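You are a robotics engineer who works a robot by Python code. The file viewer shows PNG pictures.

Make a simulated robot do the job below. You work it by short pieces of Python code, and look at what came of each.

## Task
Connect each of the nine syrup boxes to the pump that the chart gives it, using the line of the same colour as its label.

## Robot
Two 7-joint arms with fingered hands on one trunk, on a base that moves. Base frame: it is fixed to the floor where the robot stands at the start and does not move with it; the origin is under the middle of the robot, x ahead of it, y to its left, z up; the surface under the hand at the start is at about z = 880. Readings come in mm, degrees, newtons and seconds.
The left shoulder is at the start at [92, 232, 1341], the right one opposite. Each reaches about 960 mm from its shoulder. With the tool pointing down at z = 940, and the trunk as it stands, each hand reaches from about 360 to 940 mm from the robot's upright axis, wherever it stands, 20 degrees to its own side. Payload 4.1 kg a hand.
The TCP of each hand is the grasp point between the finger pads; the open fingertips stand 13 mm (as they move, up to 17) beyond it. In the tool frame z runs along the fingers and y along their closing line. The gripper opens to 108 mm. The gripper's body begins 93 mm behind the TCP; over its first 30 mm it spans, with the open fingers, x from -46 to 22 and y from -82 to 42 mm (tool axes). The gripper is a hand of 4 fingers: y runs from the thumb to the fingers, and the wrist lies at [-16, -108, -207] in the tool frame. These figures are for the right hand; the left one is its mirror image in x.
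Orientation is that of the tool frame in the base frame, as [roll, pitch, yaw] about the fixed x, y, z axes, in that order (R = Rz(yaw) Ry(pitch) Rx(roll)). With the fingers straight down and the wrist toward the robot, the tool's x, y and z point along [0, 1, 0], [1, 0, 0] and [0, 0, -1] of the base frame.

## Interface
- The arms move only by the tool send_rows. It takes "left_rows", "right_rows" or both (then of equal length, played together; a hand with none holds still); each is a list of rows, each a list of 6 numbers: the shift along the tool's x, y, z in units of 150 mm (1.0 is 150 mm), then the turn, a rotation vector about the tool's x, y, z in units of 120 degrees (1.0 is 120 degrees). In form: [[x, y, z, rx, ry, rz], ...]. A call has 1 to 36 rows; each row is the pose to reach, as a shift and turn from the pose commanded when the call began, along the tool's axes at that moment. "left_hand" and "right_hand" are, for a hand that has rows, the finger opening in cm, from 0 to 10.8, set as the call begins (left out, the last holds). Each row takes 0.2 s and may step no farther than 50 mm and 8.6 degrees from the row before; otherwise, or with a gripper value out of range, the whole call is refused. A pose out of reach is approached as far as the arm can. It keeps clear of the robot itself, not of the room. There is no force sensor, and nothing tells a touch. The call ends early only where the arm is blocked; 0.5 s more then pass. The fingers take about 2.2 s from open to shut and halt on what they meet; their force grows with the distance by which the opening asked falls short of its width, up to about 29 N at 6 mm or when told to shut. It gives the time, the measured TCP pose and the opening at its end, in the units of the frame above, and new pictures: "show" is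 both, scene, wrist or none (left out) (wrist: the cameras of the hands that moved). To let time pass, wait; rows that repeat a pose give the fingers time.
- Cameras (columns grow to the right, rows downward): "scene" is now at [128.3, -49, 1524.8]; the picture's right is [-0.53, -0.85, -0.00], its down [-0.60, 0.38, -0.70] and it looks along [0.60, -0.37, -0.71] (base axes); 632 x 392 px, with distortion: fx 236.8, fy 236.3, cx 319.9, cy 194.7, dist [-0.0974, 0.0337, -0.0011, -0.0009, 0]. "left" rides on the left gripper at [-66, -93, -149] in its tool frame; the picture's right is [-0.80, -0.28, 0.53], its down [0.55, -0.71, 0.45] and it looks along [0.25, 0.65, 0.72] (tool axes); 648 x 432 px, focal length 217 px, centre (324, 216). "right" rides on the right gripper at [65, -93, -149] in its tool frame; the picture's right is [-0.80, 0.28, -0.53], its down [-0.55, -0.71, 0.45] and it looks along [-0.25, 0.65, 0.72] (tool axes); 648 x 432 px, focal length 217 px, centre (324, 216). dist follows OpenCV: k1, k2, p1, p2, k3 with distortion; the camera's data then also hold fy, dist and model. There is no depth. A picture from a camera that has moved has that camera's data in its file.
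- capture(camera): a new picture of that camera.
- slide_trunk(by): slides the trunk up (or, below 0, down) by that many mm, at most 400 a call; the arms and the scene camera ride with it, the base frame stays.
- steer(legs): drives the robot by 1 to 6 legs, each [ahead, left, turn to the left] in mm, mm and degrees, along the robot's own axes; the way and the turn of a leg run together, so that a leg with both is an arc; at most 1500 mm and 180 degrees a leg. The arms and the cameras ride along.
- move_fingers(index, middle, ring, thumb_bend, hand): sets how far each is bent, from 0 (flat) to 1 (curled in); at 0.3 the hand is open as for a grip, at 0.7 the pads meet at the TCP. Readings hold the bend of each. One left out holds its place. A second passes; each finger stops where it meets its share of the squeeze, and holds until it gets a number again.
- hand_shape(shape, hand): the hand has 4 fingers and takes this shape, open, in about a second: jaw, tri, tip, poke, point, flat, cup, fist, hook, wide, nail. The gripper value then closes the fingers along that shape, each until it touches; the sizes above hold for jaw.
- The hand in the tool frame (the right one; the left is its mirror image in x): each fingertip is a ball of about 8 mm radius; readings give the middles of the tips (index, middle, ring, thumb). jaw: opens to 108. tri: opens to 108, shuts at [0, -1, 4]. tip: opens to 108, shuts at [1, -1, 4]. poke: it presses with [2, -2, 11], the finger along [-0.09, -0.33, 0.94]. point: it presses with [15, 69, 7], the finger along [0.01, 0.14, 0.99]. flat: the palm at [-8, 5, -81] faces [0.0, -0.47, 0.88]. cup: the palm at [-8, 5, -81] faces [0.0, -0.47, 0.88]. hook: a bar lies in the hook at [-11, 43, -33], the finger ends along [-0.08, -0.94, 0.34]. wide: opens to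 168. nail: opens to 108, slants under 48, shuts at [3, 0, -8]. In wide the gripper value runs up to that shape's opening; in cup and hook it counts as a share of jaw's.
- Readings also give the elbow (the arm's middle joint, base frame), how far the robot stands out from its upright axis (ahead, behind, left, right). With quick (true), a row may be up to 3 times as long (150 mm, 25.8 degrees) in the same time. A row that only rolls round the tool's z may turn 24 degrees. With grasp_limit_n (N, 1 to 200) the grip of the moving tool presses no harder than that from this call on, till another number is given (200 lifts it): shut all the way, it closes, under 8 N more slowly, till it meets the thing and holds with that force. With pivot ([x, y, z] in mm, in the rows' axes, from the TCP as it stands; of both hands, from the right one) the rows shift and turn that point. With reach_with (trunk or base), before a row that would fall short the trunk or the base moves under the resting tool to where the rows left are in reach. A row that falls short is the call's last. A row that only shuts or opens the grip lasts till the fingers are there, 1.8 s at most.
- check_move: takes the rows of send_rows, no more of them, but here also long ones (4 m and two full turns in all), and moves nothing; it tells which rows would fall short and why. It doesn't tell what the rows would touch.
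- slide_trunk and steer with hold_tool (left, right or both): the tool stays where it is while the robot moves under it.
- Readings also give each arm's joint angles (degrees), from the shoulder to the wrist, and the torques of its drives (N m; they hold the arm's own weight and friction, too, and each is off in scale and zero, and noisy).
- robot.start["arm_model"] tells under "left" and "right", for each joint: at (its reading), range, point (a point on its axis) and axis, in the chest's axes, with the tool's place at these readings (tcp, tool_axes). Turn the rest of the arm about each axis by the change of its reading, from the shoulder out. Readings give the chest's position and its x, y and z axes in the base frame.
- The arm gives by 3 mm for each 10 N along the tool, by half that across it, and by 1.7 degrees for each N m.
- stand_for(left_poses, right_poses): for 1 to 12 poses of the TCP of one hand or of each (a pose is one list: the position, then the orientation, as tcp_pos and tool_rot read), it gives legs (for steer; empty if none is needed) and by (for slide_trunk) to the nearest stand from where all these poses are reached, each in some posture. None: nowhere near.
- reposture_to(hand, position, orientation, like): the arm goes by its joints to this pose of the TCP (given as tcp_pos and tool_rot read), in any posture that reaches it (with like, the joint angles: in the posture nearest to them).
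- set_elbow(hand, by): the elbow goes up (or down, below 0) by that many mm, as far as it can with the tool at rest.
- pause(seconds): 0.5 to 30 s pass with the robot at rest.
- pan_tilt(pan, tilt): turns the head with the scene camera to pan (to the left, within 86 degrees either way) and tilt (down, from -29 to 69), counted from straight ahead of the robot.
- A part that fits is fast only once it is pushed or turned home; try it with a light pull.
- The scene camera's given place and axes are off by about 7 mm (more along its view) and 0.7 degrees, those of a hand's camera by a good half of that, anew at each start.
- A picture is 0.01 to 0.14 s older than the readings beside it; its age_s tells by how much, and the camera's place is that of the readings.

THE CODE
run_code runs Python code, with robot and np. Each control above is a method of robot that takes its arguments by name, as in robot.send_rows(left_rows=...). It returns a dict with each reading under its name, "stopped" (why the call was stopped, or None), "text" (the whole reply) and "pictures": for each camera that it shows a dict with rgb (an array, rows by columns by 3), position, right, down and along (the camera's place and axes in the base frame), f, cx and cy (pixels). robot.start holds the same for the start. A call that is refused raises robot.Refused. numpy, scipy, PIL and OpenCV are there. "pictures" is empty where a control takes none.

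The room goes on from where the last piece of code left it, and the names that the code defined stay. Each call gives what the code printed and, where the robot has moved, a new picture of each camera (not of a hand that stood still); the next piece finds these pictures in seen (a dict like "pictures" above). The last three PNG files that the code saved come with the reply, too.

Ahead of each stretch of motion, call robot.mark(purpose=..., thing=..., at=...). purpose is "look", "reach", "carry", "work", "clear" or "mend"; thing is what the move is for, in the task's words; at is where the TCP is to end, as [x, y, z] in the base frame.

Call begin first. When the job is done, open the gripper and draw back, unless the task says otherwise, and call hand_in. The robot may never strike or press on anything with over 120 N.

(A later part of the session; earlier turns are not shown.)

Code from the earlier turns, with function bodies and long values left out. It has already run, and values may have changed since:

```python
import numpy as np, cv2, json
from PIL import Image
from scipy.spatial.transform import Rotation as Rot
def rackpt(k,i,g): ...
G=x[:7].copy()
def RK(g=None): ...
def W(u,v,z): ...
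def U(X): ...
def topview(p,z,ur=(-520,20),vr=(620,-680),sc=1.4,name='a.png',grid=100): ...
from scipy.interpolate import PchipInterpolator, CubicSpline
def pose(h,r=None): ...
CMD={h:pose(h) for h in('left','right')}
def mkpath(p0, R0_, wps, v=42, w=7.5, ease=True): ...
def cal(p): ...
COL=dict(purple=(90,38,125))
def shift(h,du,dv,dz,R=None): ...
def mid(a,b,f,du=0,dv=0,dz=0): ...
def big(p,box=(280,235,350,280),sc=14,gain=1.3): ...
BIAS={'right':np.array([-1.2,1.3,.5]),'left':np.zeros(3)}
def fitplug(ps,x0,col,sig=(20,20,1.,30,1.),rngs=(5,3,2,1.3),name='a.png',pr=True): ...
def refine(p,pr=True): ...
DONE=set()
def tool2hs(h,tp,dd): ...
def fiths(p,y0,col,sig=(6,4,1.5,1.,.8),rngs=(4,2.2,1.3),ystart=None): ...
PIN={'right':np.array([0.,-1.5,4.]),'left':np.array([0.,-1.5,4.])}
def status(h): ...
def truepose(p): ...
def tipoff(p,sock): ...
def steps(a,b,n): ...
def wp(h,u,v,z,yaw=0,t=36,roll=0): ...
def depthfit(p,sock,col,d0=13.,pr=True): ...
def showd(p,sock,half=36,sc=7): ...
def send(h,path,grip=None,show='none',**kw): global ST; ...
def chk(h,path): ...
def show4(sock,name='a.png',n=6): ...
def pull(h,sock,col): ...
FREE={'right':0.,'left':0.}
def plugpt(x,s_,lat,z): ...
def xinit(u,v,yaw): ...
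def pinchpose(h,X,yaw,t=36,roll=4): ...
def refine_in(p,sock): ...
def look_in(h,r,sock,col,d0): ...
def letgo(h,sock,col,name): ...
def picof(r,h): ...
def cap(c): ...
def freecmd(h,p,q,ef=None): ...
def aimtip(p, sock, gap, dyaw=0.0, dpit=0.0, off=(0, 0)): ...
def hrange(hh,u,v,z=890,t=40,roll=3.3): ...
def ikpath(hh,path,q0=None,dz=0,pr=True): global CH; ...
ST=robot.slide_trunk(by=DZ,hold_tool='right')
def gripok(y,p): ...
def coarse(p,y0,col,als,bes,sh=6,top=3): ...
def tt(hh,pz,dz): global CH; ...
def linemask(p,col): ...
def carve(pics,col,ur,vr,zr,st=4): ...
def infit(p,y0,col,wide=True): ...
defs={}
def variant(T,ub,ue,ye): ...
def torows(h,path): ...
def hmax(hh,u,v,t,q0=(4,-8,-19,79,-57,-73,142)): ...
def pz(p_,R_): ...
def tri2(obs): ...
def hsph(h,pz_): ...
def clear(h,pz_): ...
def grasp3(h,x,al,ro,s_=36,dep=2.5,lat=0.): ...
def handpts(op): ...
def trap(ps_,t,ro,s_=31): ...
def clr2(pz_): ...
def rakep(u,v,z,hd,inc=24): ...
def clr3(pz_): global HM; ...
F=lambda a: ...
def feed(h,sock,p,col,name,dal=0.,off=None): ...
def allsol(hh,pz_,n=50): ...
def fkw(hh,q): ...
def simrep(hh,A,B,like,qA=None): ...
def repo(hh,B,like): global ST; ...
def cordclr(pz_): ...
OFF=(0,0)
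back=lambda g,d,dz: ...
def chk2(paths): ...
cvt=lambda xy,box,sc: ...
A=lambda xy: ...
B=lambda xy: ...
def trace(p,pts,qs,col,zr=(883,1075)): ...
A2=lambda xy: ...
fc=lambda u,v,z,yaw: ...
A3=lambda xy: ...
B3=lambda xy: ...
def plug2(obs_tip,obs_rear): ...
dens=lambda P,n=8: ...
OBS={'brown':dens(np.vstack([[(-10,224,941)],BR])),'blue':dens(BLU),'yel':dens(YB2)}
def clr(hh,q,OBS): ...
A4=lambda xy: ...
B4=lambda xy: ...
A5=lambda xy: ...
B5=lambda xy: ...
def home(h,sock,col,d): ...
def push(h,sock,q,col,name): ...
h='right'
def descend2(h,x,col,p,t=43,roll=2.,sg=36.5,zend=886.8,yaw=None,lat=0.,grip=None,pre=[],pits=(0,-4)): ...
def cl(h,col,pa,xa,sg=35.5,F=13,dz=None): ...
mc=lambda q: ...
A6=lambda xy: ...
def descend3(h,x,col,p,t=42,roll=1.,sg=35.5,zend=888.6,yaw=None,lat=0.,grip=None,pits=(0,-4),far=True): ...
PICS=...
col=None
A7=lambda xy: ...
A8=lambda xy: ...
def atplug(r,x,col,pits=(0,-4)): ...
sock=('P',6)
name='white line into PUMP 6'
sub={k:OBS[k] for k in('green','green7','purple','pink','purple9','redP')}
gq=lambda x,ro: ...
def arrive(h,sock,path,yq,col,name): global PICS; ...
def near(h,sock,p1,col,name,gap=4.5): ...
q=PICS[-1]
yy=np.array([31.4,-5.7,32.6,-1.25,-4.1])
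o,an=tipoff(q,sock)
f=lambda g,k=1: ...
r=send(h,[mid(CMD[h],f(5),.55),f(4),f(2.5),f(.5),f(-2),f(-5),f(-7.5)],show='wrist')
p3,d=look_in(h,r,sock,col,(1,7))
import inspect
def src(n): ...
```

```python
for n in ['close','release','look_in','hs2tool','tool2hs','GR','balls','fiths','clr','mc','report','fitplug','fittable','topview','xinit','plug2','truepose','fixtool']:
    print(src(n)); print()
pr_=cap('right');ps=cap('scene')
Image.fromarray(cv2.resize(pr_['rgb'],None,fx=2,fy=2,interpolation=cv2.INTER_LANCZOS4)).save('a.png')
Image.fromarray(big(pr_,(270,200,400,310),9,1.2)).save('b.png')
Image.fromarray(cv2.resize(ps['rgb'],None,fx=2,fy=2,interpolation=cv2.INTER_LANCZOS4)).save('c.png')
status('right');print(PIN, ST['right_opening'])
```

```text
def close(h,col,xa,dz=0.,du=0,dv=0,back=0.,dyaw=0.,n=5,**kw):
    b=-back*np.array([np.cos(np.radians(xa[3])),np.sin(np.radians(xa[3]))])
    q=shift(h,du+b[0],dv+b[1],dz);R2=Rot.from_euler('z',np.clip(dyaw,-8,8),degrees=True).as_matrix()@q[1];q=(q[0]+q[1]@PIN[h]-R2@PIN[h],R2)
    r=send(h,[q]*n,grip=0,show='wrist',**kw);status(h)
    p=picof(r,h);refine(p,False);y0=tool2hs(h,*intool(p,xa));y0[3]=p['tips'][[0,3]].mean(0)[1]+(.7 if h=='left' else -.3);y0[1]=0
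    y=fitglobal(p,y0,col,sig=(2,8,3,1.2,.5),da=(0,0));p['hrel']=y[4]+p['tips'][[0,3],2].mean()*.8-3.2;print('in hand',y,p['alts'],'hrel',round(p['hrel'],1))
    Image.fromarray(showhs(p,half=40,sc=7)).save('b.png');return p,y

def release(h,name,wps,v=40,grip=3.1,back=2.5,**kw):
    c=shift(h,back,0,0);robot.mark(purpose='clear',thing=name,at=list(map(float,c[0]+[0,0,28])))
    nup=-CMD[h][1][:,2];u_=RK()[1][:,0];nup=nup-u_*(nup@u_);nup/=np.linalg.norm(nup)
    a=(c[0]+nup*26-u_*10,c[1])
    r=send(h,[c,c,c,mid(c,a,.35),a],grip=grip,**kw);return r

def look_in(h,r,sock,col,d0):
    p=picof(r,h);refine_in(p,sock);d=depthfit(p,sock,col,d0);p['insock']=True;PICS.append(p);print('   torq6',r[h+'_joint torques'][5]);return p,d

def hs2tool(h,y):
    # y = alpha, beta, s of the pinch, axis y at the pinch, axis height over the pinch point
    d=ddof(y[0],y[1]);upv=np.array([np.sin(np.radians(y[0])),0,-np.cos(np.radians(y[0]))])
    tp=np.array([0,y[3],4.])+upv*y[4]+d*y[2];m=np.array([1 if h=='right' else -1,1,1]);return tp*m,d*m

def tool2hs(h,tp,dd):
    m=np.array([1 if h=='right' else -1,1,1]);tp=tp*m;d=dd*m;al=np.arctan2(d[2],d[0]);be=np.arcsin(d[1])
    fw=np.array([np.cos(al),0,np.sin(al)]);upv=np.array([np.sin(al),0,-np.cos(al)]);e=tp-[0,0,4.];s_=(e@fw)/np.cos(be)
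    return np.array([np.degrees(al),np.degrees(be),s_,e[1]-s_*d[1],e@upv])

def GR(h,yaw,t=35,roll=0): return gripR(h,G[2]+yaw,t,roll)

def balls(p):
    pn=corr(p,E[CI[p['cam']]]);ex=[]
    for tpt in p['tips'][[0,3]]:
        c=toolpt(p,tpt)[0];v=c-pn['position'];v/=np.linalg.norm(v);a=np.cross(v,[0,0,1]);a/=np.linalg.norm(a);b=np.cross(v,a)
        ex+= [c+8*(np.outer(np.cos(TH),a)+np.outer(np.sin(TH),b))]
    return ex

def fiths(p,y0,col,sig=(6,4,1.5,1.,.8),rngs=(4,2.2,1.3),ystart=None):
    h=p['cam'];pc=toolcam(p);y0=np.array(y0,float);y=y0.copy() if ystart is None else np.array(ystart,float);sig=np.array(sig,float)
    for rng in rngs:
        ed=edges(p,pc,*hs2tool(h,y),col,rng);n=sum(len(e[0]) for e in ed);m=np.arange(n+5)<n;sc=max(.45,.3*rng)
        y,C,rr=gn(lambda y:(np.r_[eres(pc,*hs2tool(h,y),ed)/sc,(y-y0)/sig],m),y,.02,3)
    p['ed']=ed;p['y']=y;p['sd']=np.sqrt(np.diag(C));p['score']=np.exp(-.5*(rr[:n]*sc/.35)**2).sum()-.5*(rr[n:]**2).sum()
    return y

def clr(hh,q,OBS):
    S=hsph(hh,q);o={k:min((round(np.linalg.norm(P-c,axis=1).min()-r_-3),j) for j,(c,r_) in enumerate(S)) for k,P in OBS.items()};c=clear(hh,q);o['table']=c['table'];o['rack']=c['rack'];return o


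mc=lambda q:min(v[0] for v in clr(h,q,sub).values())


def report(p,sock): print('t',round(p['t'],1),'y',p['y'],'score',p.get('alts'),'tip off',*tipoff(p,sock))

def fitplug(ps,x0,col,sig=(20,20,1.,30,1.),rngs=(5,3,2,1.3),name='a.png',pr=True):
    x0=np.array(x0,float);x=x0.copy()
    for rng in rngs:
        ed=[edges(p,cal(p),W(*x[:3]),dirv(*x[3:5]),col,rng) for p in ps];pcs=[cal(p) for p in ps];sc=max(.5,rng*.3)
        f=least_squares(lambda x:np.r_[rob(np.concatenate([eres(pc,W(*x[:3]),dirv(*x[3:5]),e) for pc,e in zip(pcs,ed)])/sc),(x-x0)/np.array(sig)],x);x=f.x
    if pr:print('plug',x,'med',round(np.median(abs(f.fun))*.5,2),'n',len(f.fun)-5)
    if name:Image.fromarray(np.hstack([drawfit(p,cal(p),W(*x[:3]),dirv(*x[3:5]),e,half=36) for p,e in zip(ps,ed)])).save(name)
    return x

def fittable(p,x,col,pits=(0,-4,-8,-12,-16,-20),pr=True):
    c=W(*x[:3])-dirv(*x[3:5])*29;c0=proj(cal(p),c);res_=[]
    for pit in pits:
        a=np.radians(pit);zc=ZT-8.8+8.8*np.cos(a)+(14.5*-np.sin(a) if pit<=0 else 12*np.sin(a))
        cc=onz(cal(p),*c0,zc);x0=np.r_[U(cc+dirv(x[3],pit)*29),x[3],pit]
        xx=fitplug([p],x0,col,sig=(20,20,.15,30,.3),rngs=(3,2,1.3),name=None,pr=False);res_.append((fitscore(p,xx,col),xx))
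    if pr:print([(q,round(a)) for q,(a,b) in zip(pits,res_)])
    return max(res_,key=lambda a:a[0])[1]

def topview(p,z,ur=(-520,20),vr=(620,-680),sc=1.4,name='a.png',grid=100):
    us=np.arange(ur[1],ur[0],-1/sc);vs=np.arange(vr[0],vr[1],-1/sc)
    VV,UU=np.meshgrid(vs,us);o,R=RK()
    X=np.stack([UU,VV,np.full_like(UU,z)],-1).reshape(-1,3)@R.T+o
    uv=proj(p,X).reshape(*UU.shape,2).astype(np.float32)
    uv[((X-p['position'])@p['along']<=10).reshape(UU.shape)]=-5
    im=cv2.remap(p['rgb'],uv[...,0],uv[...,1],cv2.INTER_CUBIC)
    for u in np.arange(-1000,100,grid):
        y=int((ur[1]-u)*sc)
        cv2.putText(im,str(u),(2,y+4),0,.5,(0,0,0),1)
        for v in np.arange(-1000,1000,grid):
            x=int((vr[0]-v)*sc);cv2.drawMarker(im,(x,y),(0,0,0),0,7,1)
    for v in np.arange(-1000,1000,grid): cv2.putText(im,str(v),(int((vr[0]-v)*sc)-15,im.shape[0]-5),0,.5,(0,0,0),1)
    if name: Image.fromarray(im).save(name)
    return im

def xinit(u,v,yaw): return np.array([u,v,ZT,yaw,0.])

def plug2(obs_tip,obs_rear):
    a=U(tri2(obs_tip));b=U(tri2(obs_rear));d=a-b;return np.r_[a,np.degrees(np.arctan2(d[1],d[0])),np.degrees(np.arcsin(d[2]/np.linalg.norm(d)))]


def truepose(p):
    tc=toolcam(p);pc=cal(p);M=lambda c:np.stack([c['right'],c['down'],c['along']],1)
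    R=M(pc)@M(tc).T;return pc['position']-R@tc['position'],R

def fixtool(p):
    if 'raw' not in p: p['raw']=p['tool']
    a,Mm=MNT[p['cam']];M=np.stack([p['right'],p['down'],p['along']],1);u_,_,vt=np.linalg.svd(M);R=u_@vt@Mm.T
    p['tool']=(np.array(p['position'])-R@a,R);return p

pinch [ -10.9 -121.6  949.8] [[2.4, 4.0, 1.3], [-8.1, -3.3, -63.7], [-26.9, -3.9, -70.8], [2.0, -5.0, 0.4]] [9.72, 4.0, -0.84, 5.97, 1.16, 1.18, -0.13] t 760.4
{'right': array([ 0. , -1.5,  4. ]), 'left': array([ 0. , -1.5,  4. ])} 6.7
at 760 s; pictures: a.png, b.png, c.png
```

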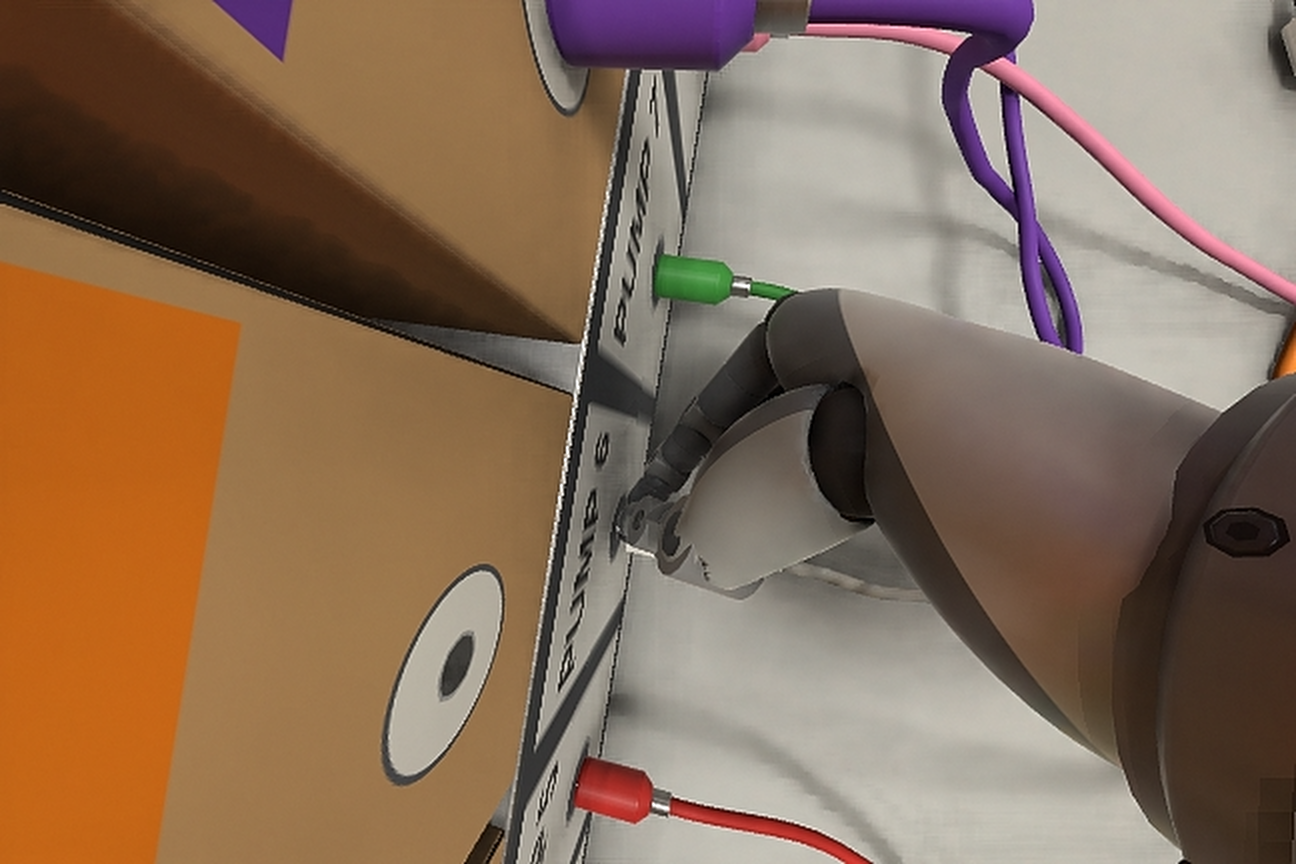

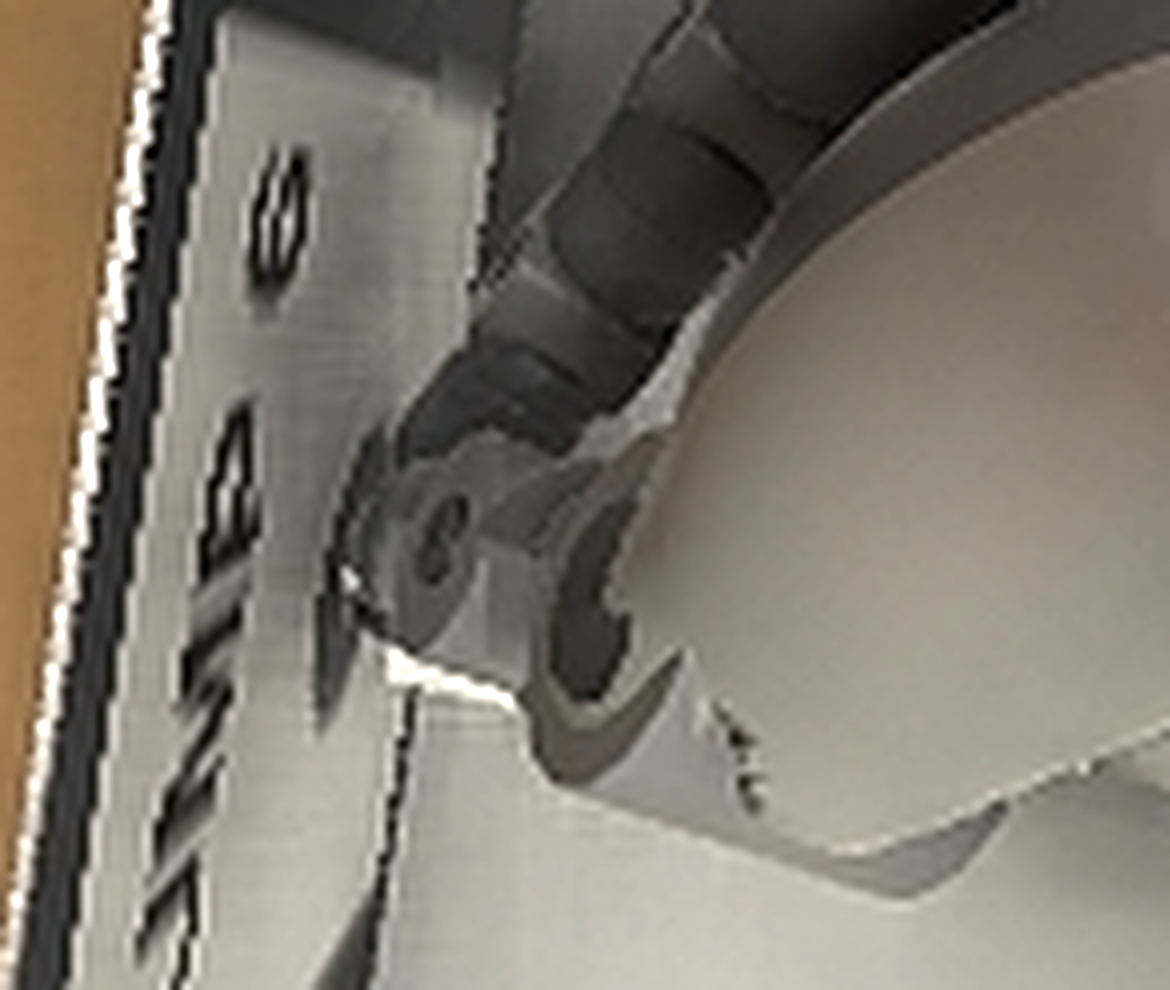

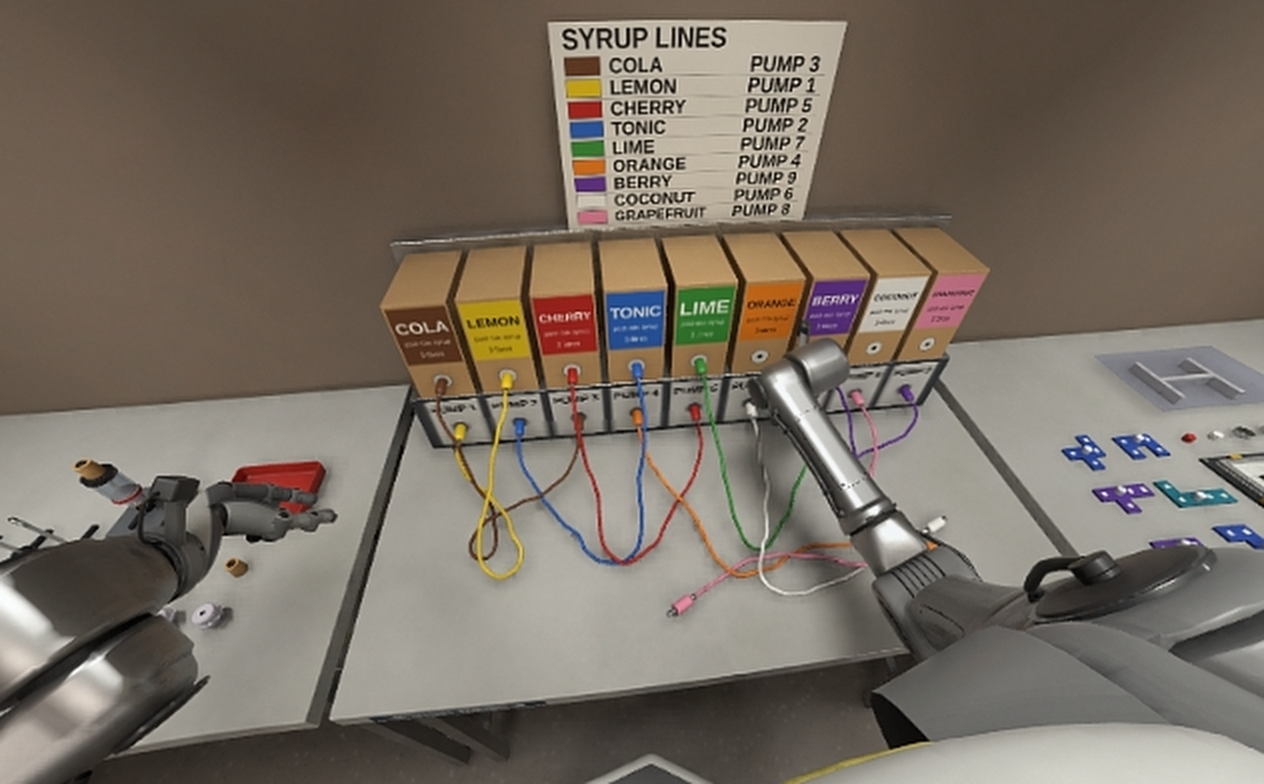

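```python
h='right';Rk=RK()[1]
p_,R_=pose(h)
print('axes in rack',(Rk.T@R_).round(2))
nup=-R_[:,2];u_=Rk[:,0];nup=nup-u_*(nup@u_);nup/=np.linalg.norm(nup);print(nup@Rk)
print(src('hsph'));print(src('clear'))
print(list(OBS.keys()),list(sub.keys()))
print(clr(h,(p_,R_),OBS))
for d,b in((6,0),(12,4),(20,15),(24,24)):
    print(d,b,clr(h,(p_+nup*d-u_*b,R_),OBS))
print('cam',U(p_+R_@np.array([65,-93,-149])))
for k,t_p in enumerate(ST['right_fingertips']): print(k,U(p_+R_@np.array(t_p)))
```

```text
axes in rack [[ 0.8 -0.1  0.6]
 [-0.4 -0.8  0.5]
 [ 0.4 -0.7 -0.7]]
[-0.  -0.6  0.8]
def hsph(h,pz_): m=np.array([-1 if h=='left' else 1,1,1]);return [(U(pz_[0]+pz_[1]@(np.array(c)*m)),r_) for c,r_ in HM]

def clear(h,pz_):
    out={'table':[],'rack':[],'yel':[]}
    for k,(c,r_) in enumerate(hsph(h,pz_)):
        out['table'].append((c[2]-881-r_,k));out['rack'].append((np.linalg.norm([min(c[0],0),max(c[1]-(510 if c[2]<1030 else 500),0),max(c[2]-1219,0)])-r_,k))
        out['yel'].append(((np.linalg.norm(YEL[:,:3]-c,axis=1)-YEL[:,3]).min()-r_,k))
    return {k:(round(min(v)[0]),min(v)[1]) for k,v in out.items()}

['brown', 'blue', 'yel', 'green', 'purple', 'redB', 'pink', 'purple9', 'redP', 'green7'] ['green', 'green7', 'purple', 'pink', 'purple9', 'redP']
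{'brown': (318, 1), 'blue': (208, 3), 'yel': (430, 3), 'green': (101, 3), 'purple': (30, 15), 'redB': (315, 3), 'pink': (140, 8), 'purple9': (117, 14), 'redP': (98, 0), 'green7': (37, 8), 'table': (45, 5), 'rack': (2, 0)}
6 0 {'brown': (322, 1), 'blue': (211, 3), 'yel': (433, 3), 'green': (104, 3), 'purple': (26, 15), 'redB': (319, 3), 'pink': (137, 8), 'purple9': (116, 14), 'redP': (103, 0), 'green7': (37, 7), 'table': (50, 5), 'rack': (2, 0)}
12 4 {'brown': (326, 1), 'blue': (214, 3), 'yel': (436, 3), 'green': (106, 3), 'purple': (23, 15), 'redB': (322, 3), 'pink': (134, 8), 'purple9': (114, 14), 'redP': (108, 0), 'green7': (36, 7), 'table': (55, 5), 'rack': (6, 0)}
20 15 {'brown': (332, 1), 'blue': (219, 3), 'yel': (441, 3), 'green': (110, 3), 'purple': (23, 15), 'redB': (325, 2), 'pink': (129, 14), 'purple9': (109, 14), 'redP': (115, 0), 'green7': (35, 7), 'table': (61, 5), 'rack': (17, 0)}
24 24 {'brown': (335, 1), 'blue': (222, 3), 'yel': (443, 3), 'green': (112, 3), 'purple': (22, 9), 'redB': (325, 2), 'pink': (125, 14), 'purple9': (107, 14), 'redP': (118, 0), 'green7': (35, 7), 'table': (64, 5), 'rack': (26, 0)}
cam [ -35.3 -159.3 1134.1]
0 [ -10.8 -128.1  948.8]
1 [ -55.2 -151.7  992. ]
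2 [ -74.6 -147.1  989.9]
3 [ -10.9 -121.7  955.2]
at 760 s; pictures: none, as the robot has not moved
```

```python
a0=(p_+nup*2,R_);a1=(p_+nup*7-u_*1,R_);a2=(p_+nup*14-u_*8,R_);a3=(p_+nup*18-u_*18,R_)
robot.mark(purpose='mend',thing=name,at=list(map(float,a3[0])))
r=send(h,[a0,a1],show='none',grasp_limit_n=13)
r=send(h,[a2,a3,a3],grip=3.1,show='wrist');status(h)
p=picof(r,h);refine_in(p,sock);d=depthfit(p,sock,None,(4,9,13))
Image.fromarray(np.hstack([showd(p,sock,sc=7),big(p,(272,232,344,304),7,1.2)])).save('c.png')
```

```text
r 2 rows err [-1.8 -0.8  2.1] open 6.4 q [ 12  27   2  94  18 -83 134]
r 3 rows err [-1.3 -1.8 -0.9] open 30.4 q [  9  27   3  97  18 -85 133]
pinch [ -30.1 -134.5  963. ] [[0.5, 22.4, 4.7], [-8.2, -3.4, -51.0], [-26.8, -8.5, -60.2], [-0.9, -23.7, 3.5]] [8.27, 9.13, 2.96, 7.98, -0.66, 0.35, 0.12] t 762.6
   depth ('P', 6) [ 8.8  0.4  0.1  0.1 -1.3] sd 0.27 score 43
Traceback (most recent call last):
  File "code360", line 6, in <module>
    Image.fromarray(np.hstack([showd(p,sock,sc=7),big(p,(272,232,344,304),7,1.2)])).save('c.png')
                    ~~~~~~~~~^^^^^^^^^^^^^^^^^^^^^^^^^^^^^^^^^^^^^^^^^^^^^^^^^^^^^
ValueError: all the input array dimensions except for the concatenation axis must match exactly, but along dimension 0, the array at index 0 has size 378 and the array at index 1 has size 504
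at 763 s; pictures: scene, right
```

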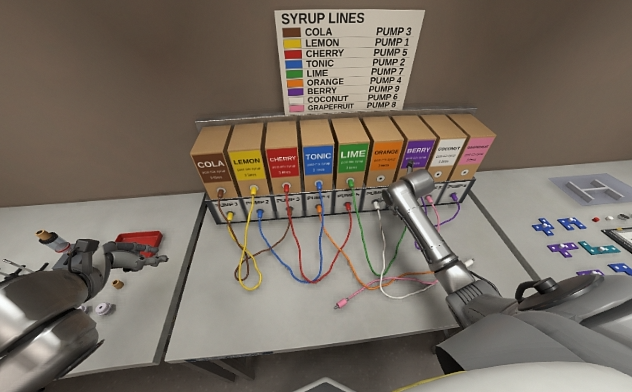

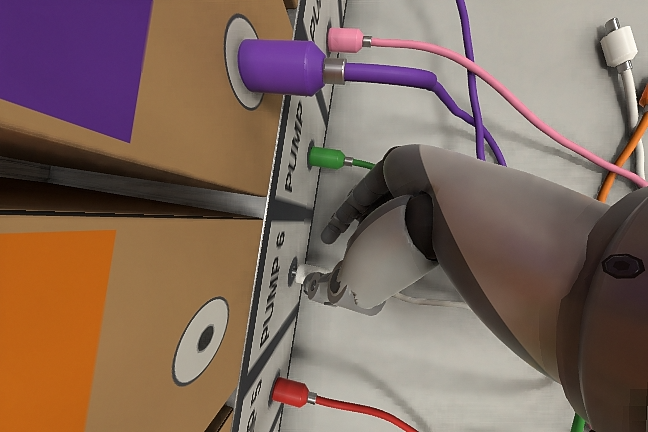

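```python
Image.fromarray(np.hstack([showd(p,sock,sc=7),big(p,(272,242,344,296),7,1.2)])).save('c.png')
z=p['dz'][0];c6=U(rackpt(*sock,G));xw=np.r_[c6+[z[0],0,0],0,0];print(xw)
g=grasp3(h,xw,40,42,36,0.5)
print(U(g[0]+g[1]@PIN[h]),clr(h,g,sub));print(np.degrees((Rot.from_matrix(CMD[h][1]).inv()*Rot.from_matrix(g[1])).magnitude()))
chk(h,steps(CMD[h],g,3))
```

```text
[   8.8 -111.9  941.1    0.     0. ]
[ -27.2 -110.4  941.7] {'green': (92, 4), 'green7': (33, 14), 'purple': (51, 15), 'pink': (140, 14), 'purple9': (117, 14), 'redP': (85, 1), 'table': (37, 5), 'rack': (19, 5)}
7.497721286699853
3 every row is in reach
at 763 s; pictures: scene, c.png
```

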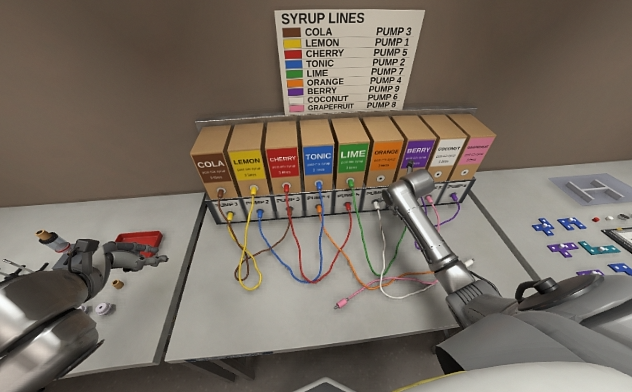

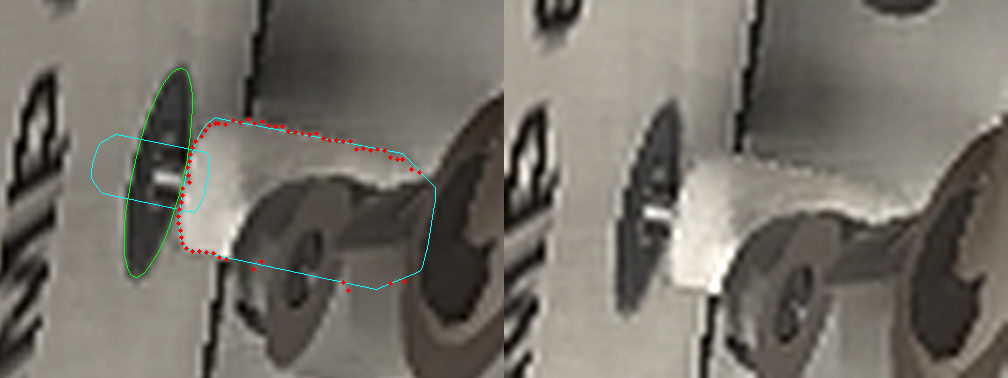

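```python
g=freecmd(h,p,grasp3(h,xw,40,42,35.5,1.2),ef=[-1.0,-1.0,0])
robot.mark(purpose='mend',thing=name,at=list(map(float,g[0])))
r=send(h,[mid(CMD[h],g,.45),mid(CMD[h],g,.85),g],show='wrist');status(h)
pa=picof(r,h);refine_in(pa,sock);d=depthfit(pa,sock,None,(9,))
t_,R_t=truepose(pa);z=pa['dz'][0];tp_,dd_=pa['dz'][1]
print('in hand',tool2hs(h,R_t.T@(W(*xw[:3])-t_),R_t.T@Rk[:,0]))
Image.fromarray(np.hstack([showd(pa,sock,sc=7),big(pa,(272,232,344,286),7,1.2)])).save('c.png')
```

```text
r 3 rows err [-1.2 -0.9 -0.5] open 30.4 q [  6  23   1  97  10 -74 136]
pinch [ -28.  -110.8  940.7] [[0.5, 22.4, 4.7], [-8.2, -3.4, -51.0], [-26.8, -8.5, -60.2], [-0.9, -23.7, 3.5]] [8.29, 7.04, 2.25, 8.83, -0.8, 0.51, 0.06] t 763.7
   depth ('P', 6) [ 9.1  0.5 -0.2 -0.4  1. ] sd 0.26 score 89
in hand [40.3  0.  36.  -0.9  0.7]
at 764 s; pictures: scene, right, c.png
```

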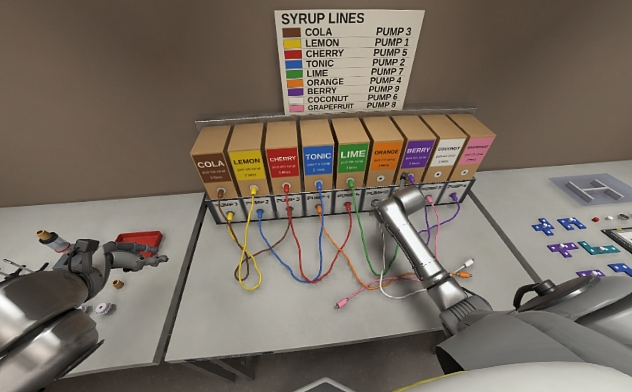

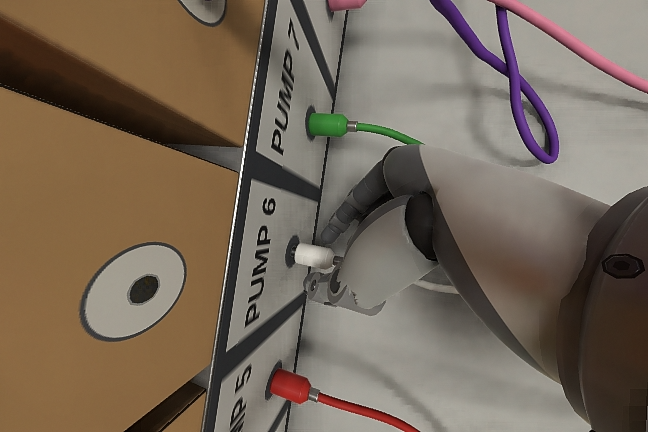

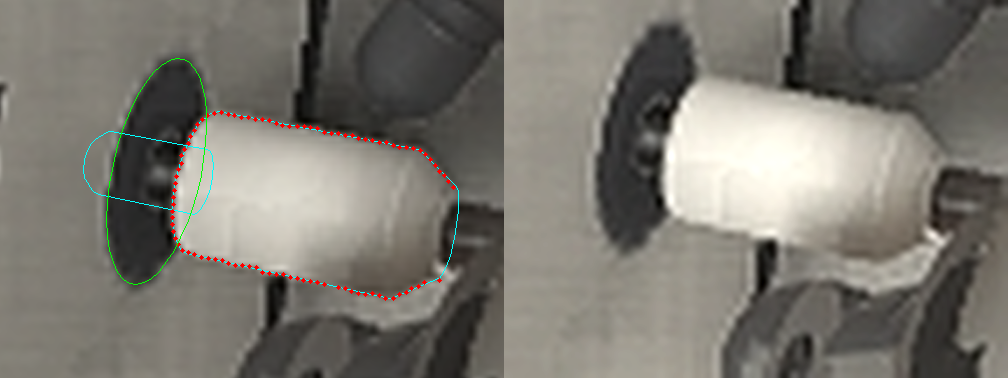

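```python
FREE[h]=-1.0
r=send(h,[CMD[h]]*4,grip=0,show='wrist',grasp_limit_n=13);status(h)
pb,d=look_in(h,r,sock,None,9)
t_,R_t=truepose(pb);print('in hand',tool2hs(h,R_t.T@(W(*xw[:3])-t_),R_t.T@Rk[:,0]))
Image.fromarray(np.hstack([showd(pb,sock,sc=7),big(pb,(272,232,344,286),7,1.2)])).save('c.png')
```

```text
r 4 rows err [-2.3 -4.1  0.2] open 11.8 q [  6  23   1  97  10 -74 136]
pinch [ -29.1 -114.   941.4] [[2.7, 13.0, 4.3], [-8.8, -4.1, -61.9], [-27.1, -6.2, -69.6], [-0.7, -14.4, 3.1]] [10.21, 7.73, 1.8, 9.02, -0.67, 1.25, 0.06] t 766.0
   depth ('P', 6) [ 8.8 -0.   0.1 -1.4  0. ] sd 0.41 score 67
   torq6 1.25
in hand [40.2 -0.3 36.6 -1.7  0.7]
at 766 s; pictures: scene, right, c.png
```

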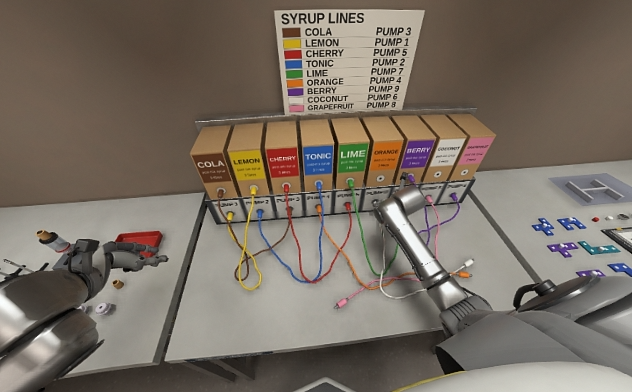

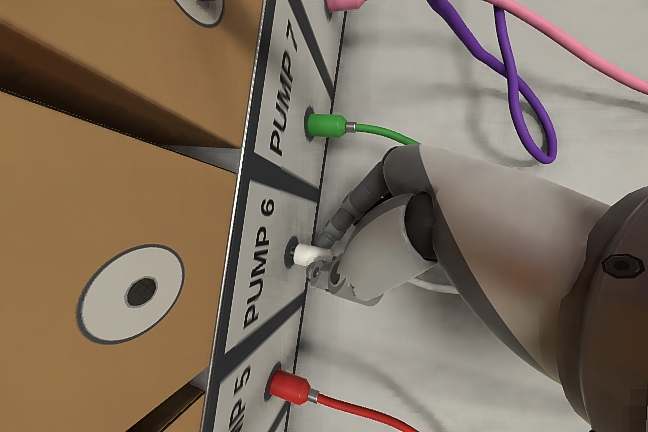

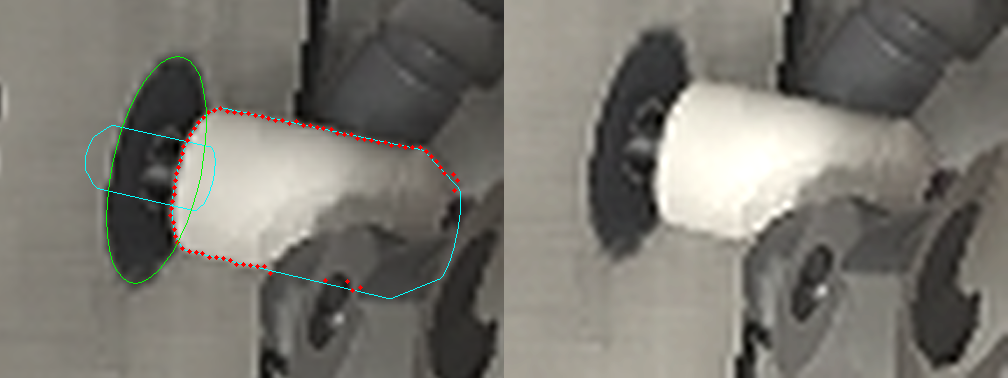

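```python
robot.mark(purpose='work',thing=name,at=list(map(float,shift(h,12.5,-1.5,0)[0])))
r=send(h,steps(CMD[h],shift(h,12.5,-1.5,0),3),show='wrist',grasp_limit_n=22);status(h)
pb,d=look_in(h,r,sock,None,(9,13))
t_,R_t=truepose(pb);print('in hand',tool2hs(h,R_t.T@(pb['dz'][1][0]-t_),R_t.T@Rk[:,0]))
Image.fromarray(np.hstack([showd(pb,sock,sc=7),big(pb,(272,232,344,286),7,1.2)])).save('c.png')
```

```text
r 3 rows err [-5.6 -2.2  1.4] open 10.5 q [  7  23   1  95  11 -73 135]
pinch [ -19.9 -113.7  942.6] [[1.7, 11.8, 4.7], [-9.0, -2.9, -63.8], [-27.4, -4.2, -70.5], [-0.7, -14.4, 2.0]] [14.21, 8.85, 3.02, 8.96, -1.13, 3.38, 0.48] t 767.1
   depth ('P', 6) [14.   0.2  0.2 -0.7 -1.1] sd 0.34 score 61
   torq6 3.38
in hand [40.1 -0.  34.7 -1.7 -1.3]
at 767 s; pictures: scene, right, c.png
```

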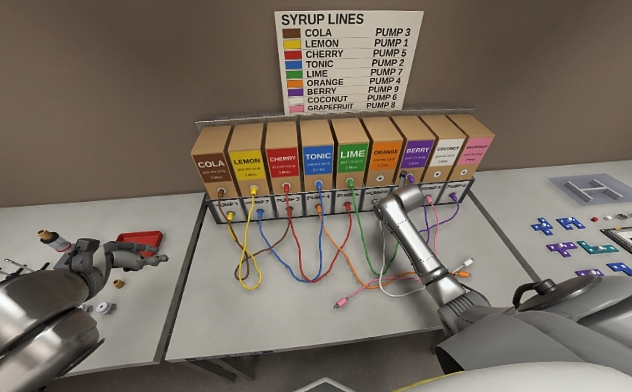

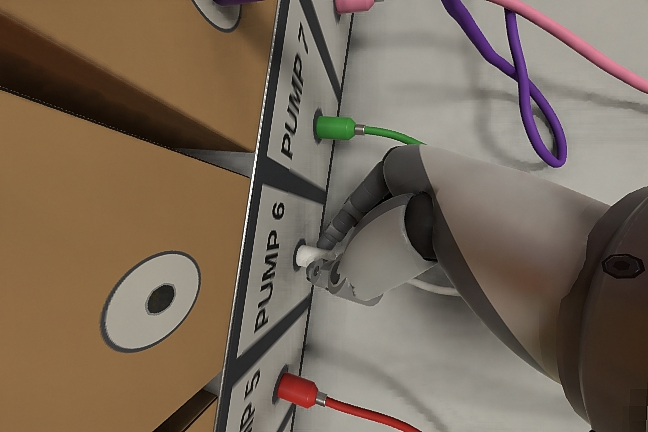

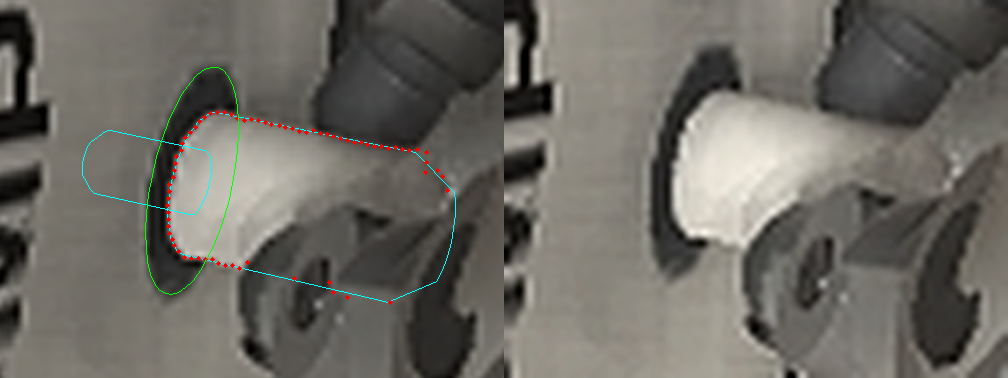

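```python
ok=pull(h,sock,None);print(ok);status(h)
if ok:
    p,d=letgo(h,sock,None,name);status(h)
ps=cap('scene');refine(ps);im=topview(cal(ps),886,ur=(-520,20),vr=(250,-620),sc=1.8,name='a.png')
```

```text
r 2 rows err [ 0.3 -1.6  0.8] open 10.4 q [  7  24   0  96  11 -73 136]
   depth ('P', 6) [14.   0.1  0.  -1.3 -1.1] sd 0.24 score 67
   torq6 0.59
True
pinch [ -21.6 -113.   942. ] [[1.7, 11.8, 4.7], [-9.0, -2.9, -63.8], [-27.4, -4.2, -70.5], [0.3, -13.9, 3.5]] [9.26, 7.16, 1.59, 8.48, -0.5, 0.59, 0.05] t 768.0
r 5 rows err [-1.2 -2.8  0.3] open 30.4 q [  5  25   2 100  13 -76 135]
   depth ('P', 6) [13.9  0.3 -0.  -0.2 -0.4] sd 0.37 score 57
pinch [ -30.5 -131.5  960.8] [[0.5, 23.3, 3.9], [-9.5, -4.4, -52.0], [-27.0, -8.1, -60.7], [-2.0, -23.7, 2.7]] [8.61, 8.49, 2.33, 7.63, -0.76, 0.61, -0.01] t 770.2
sockets B6 B8 B9 v [0.01, -0.01, -0.01, 0.0, 0.0, 0.01]
at 770 s; pictures: scene, right, c.png, a.png
```

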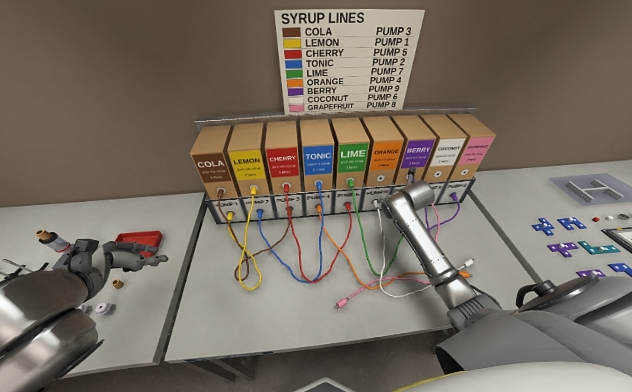

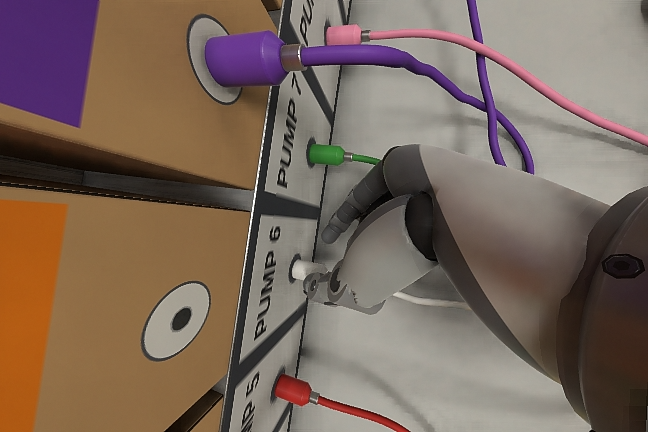

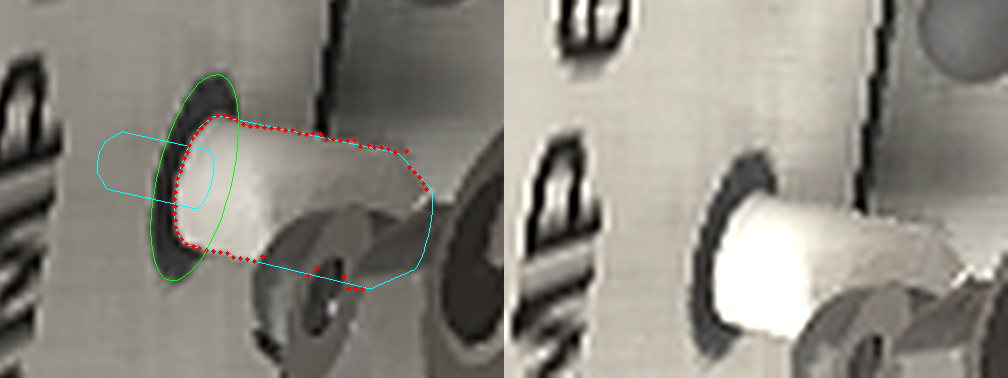

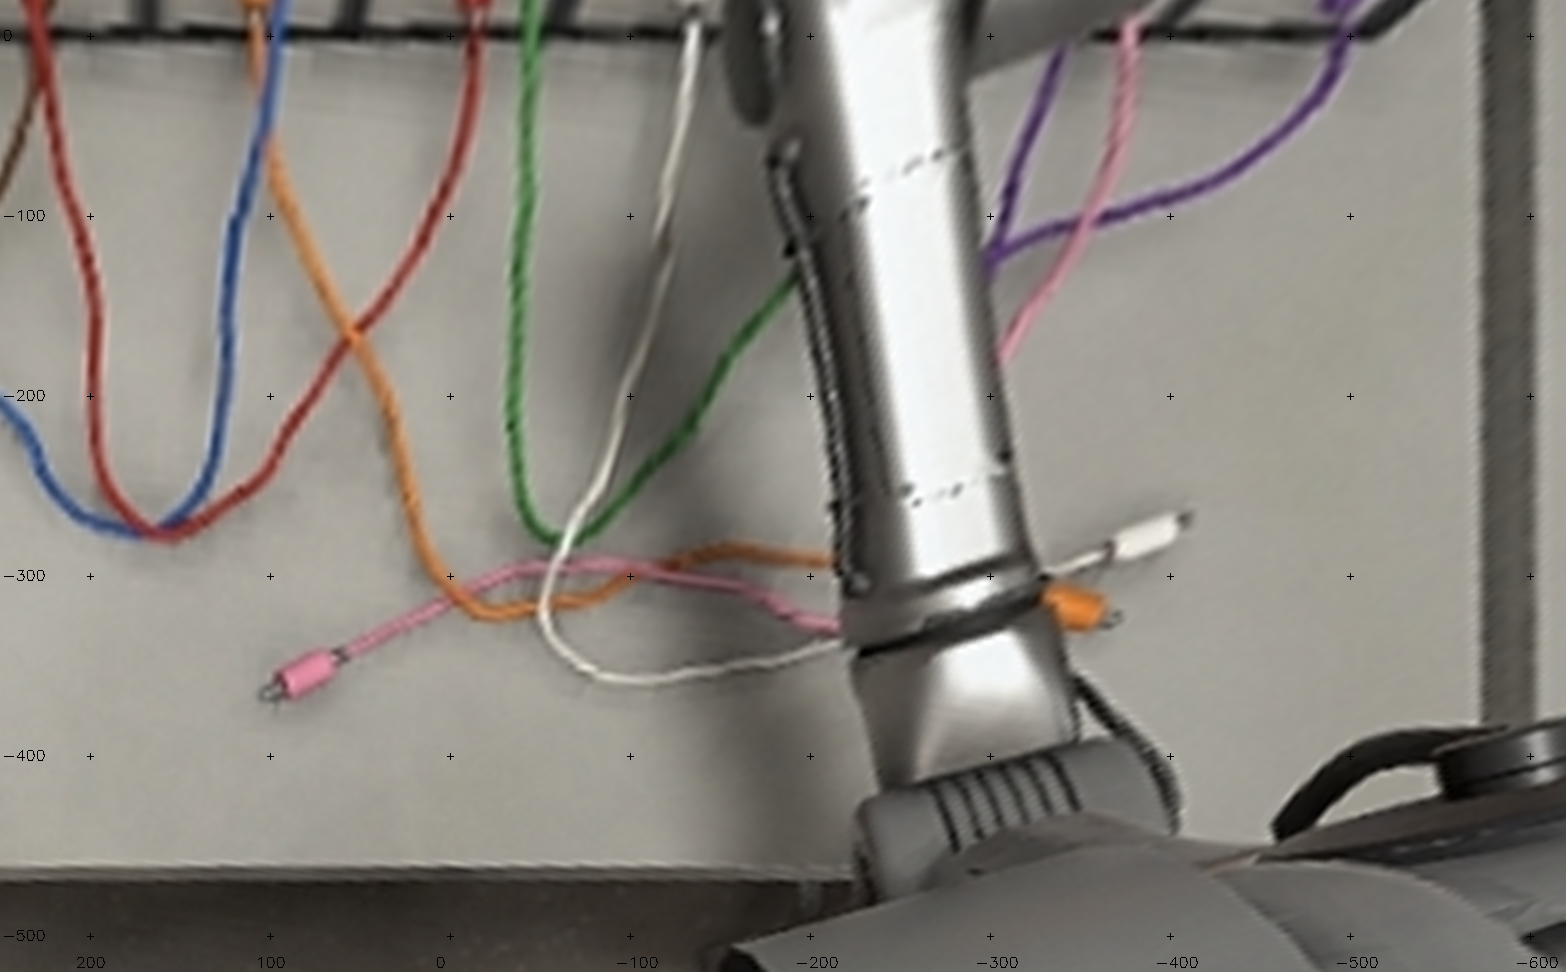

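```python
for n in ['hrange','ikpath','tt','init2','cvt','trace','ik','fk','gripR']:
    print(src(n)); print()
print(COL.keys())
xo=fitplug([ps],xinit(-325,-372,-107),COL['orange'],name='a.png')
print(BIAS,OFF)
```

```text
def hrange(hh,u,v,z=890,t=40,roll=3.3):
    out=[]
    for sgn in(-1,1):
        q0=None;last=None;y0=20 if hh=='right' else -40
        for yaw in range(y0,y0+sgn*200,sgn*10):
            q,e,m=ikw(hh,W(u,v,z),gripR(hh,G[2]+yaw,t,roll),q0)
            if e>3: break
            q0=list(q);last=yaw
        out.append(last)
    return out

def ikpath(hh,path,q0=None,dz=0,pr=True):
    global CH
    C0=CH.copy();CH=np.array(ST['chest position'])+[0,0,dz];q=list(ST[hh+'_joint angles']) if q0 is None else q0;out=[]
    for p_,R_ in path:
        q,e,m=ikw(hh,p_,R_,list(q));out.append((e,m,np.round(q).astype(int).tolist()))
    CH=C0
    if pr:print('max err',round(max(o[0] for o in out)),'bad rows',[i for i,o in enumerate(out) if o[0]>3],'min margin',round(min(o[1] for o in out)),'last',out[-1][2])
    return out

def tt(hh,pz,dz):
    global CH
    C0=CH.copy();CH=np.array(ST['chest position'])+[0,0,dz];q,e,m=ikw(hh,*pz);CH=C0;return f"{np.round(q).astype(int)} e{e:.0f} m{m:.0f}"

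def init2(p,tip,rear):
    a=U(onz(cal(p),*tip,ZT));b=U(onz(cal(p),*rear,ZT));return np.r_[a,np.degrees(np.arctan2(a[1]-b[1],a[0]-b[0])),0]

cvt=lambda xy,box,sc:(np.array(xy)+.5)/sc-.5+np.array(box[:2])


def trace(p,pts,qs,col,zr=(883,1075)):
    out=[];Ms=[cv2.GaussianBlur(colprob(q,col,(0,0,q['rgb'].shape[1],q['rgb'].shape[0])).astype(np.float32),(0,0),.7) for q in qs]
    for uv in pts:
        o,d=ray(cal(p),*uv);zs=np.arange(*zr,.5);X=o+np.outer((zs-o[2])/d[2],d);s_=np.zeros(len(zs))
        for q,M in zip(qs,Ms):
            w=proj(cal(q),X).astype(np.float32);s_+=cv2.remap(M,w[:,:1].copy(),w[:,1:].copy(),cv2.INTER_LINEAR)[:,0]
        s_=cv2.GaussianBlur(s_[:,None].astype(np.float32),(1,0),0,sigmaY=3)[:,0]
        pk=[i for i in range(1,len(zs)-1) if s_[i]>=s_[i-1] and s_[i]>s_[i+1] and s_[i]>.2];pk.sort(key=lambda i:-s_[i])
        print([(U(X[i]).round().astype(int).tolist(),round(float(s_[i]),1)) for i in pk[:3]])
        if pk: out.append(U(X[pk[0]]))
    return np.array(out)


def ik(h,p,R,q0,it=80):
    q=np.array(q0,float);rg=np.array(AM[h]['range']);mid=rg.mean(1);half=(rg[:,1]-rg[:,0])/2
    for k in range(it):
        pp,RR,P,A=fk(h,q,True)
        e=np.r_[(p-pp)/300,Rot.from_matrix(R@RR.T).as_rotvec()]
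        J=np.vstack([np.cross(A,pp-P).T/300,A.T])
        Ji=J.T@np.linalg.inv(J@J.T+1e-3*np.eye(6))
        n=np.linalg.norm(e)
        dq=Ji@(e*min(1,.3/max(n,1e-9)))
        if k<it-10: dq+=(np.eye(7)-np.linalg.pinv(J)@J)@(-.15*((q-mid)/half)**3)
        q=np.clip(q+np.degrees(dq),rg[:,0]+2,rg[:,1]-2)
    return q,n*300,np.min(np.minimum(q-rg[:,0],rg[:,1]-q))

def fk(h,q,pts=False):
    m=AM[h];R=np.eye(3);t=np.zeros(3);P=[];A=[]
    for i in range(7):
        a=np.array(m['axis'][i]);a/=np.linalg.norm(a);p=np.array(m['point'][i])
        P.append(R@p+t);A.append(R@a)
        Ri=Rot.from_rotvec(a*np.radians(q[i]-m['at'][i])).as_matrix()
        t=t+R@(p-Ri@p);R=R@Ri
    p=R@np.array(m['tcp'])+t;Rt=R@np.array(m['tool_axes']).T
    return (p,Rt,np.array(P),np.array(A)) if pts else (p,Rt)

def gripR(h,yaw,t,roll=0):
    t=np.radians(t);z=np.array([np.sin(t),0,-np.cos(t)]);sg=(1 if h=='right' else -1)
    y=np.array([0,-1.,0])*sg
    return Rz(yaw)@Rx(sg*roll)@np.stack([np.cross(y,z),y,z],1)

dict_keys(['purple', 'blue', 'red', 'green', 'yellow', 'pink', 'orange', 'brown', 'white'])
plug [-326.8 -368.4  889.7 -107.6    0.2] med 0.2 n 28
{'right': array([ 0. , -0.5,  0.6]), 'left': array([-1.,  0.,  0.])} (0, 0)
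at 770 s; pictures: a.png
```

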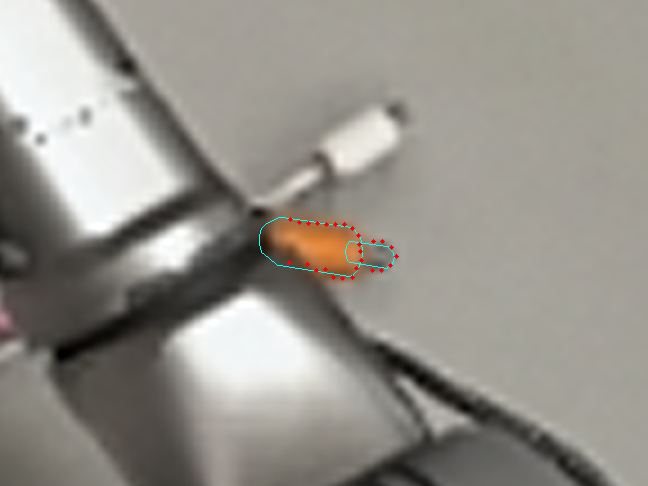

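```python
from scipy.interpolate import splprep,splev
def poly(P,n=60):
    P=np.array(P,float);t=np.r_[0,np.cumsum(np.linalg.norm(np.diff(P,axis=0),axis=1))];return PchipInterpolator(t,P)(np.linspace(0,t[-1],n))
OBS['white6']=poly([(0,-112,941),(-50,-112,940),(-110,-108,925),(-180,-98,897),(-250,-78,886),(-320,-52,890)])
sub={k:OBS[k] for k in('green','green7','purple','pink','purple9','redP','white6')}
print(hrange(h,-316,-334))
for yaw in(-90,-100,-104,-108):
    for z in(890,930):
        print(yaw,z,tt(h,wp(h,-316,-334,z,yaw,42,1),0))
hv=pinchpose(h,plugpt(xo,22,-4,930),-98,42,1)
wps=[wp(h,-90,-135,985,0,40,40),wp(h,-190,-160,1000,-15,40,28),wp(h,-290,-270,975,-65,42,8),hv]
path=mkpath(*CMD[h],wps);print(len(path));print([mc(q) for q in path]);ikpath(h,path);chk(h,path)
```

```text
[-100, 210]
-90 890 [ 31  -9  77  73 -84 -87 161] e0 m11
-90 930 [ 34 -10  78  80 -86 -88 155] e0 m13
-100 890 [ 36  -5  83  67 -86 -91 169] e0 m3
-100 930 [ 38  -6  84  74 -88 -92 163] e0 m9
-104 890 [ 37  -3  86  64 -87 -93 170] e8 m2
-104 930 [ 40  -4  86  71 -89 -94 166] e0 m6
-108 890 [ 39  -1  88  61 -87 -95 170] e24 m2
-108 930 [ 41  -2  88  69 -90 -96 169] e0 m3
18
[26, 35, 48, 65, 82, 94, 97, 87, 78, 73, 72, 72, 68, 67, 63, 52, 44, 41]
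max err 0 bad rows [] min margin 2 last [37, -6, 84, 76, -88, -90, 160]
18 every row is in reach
at 770 s; pictures: scene
```

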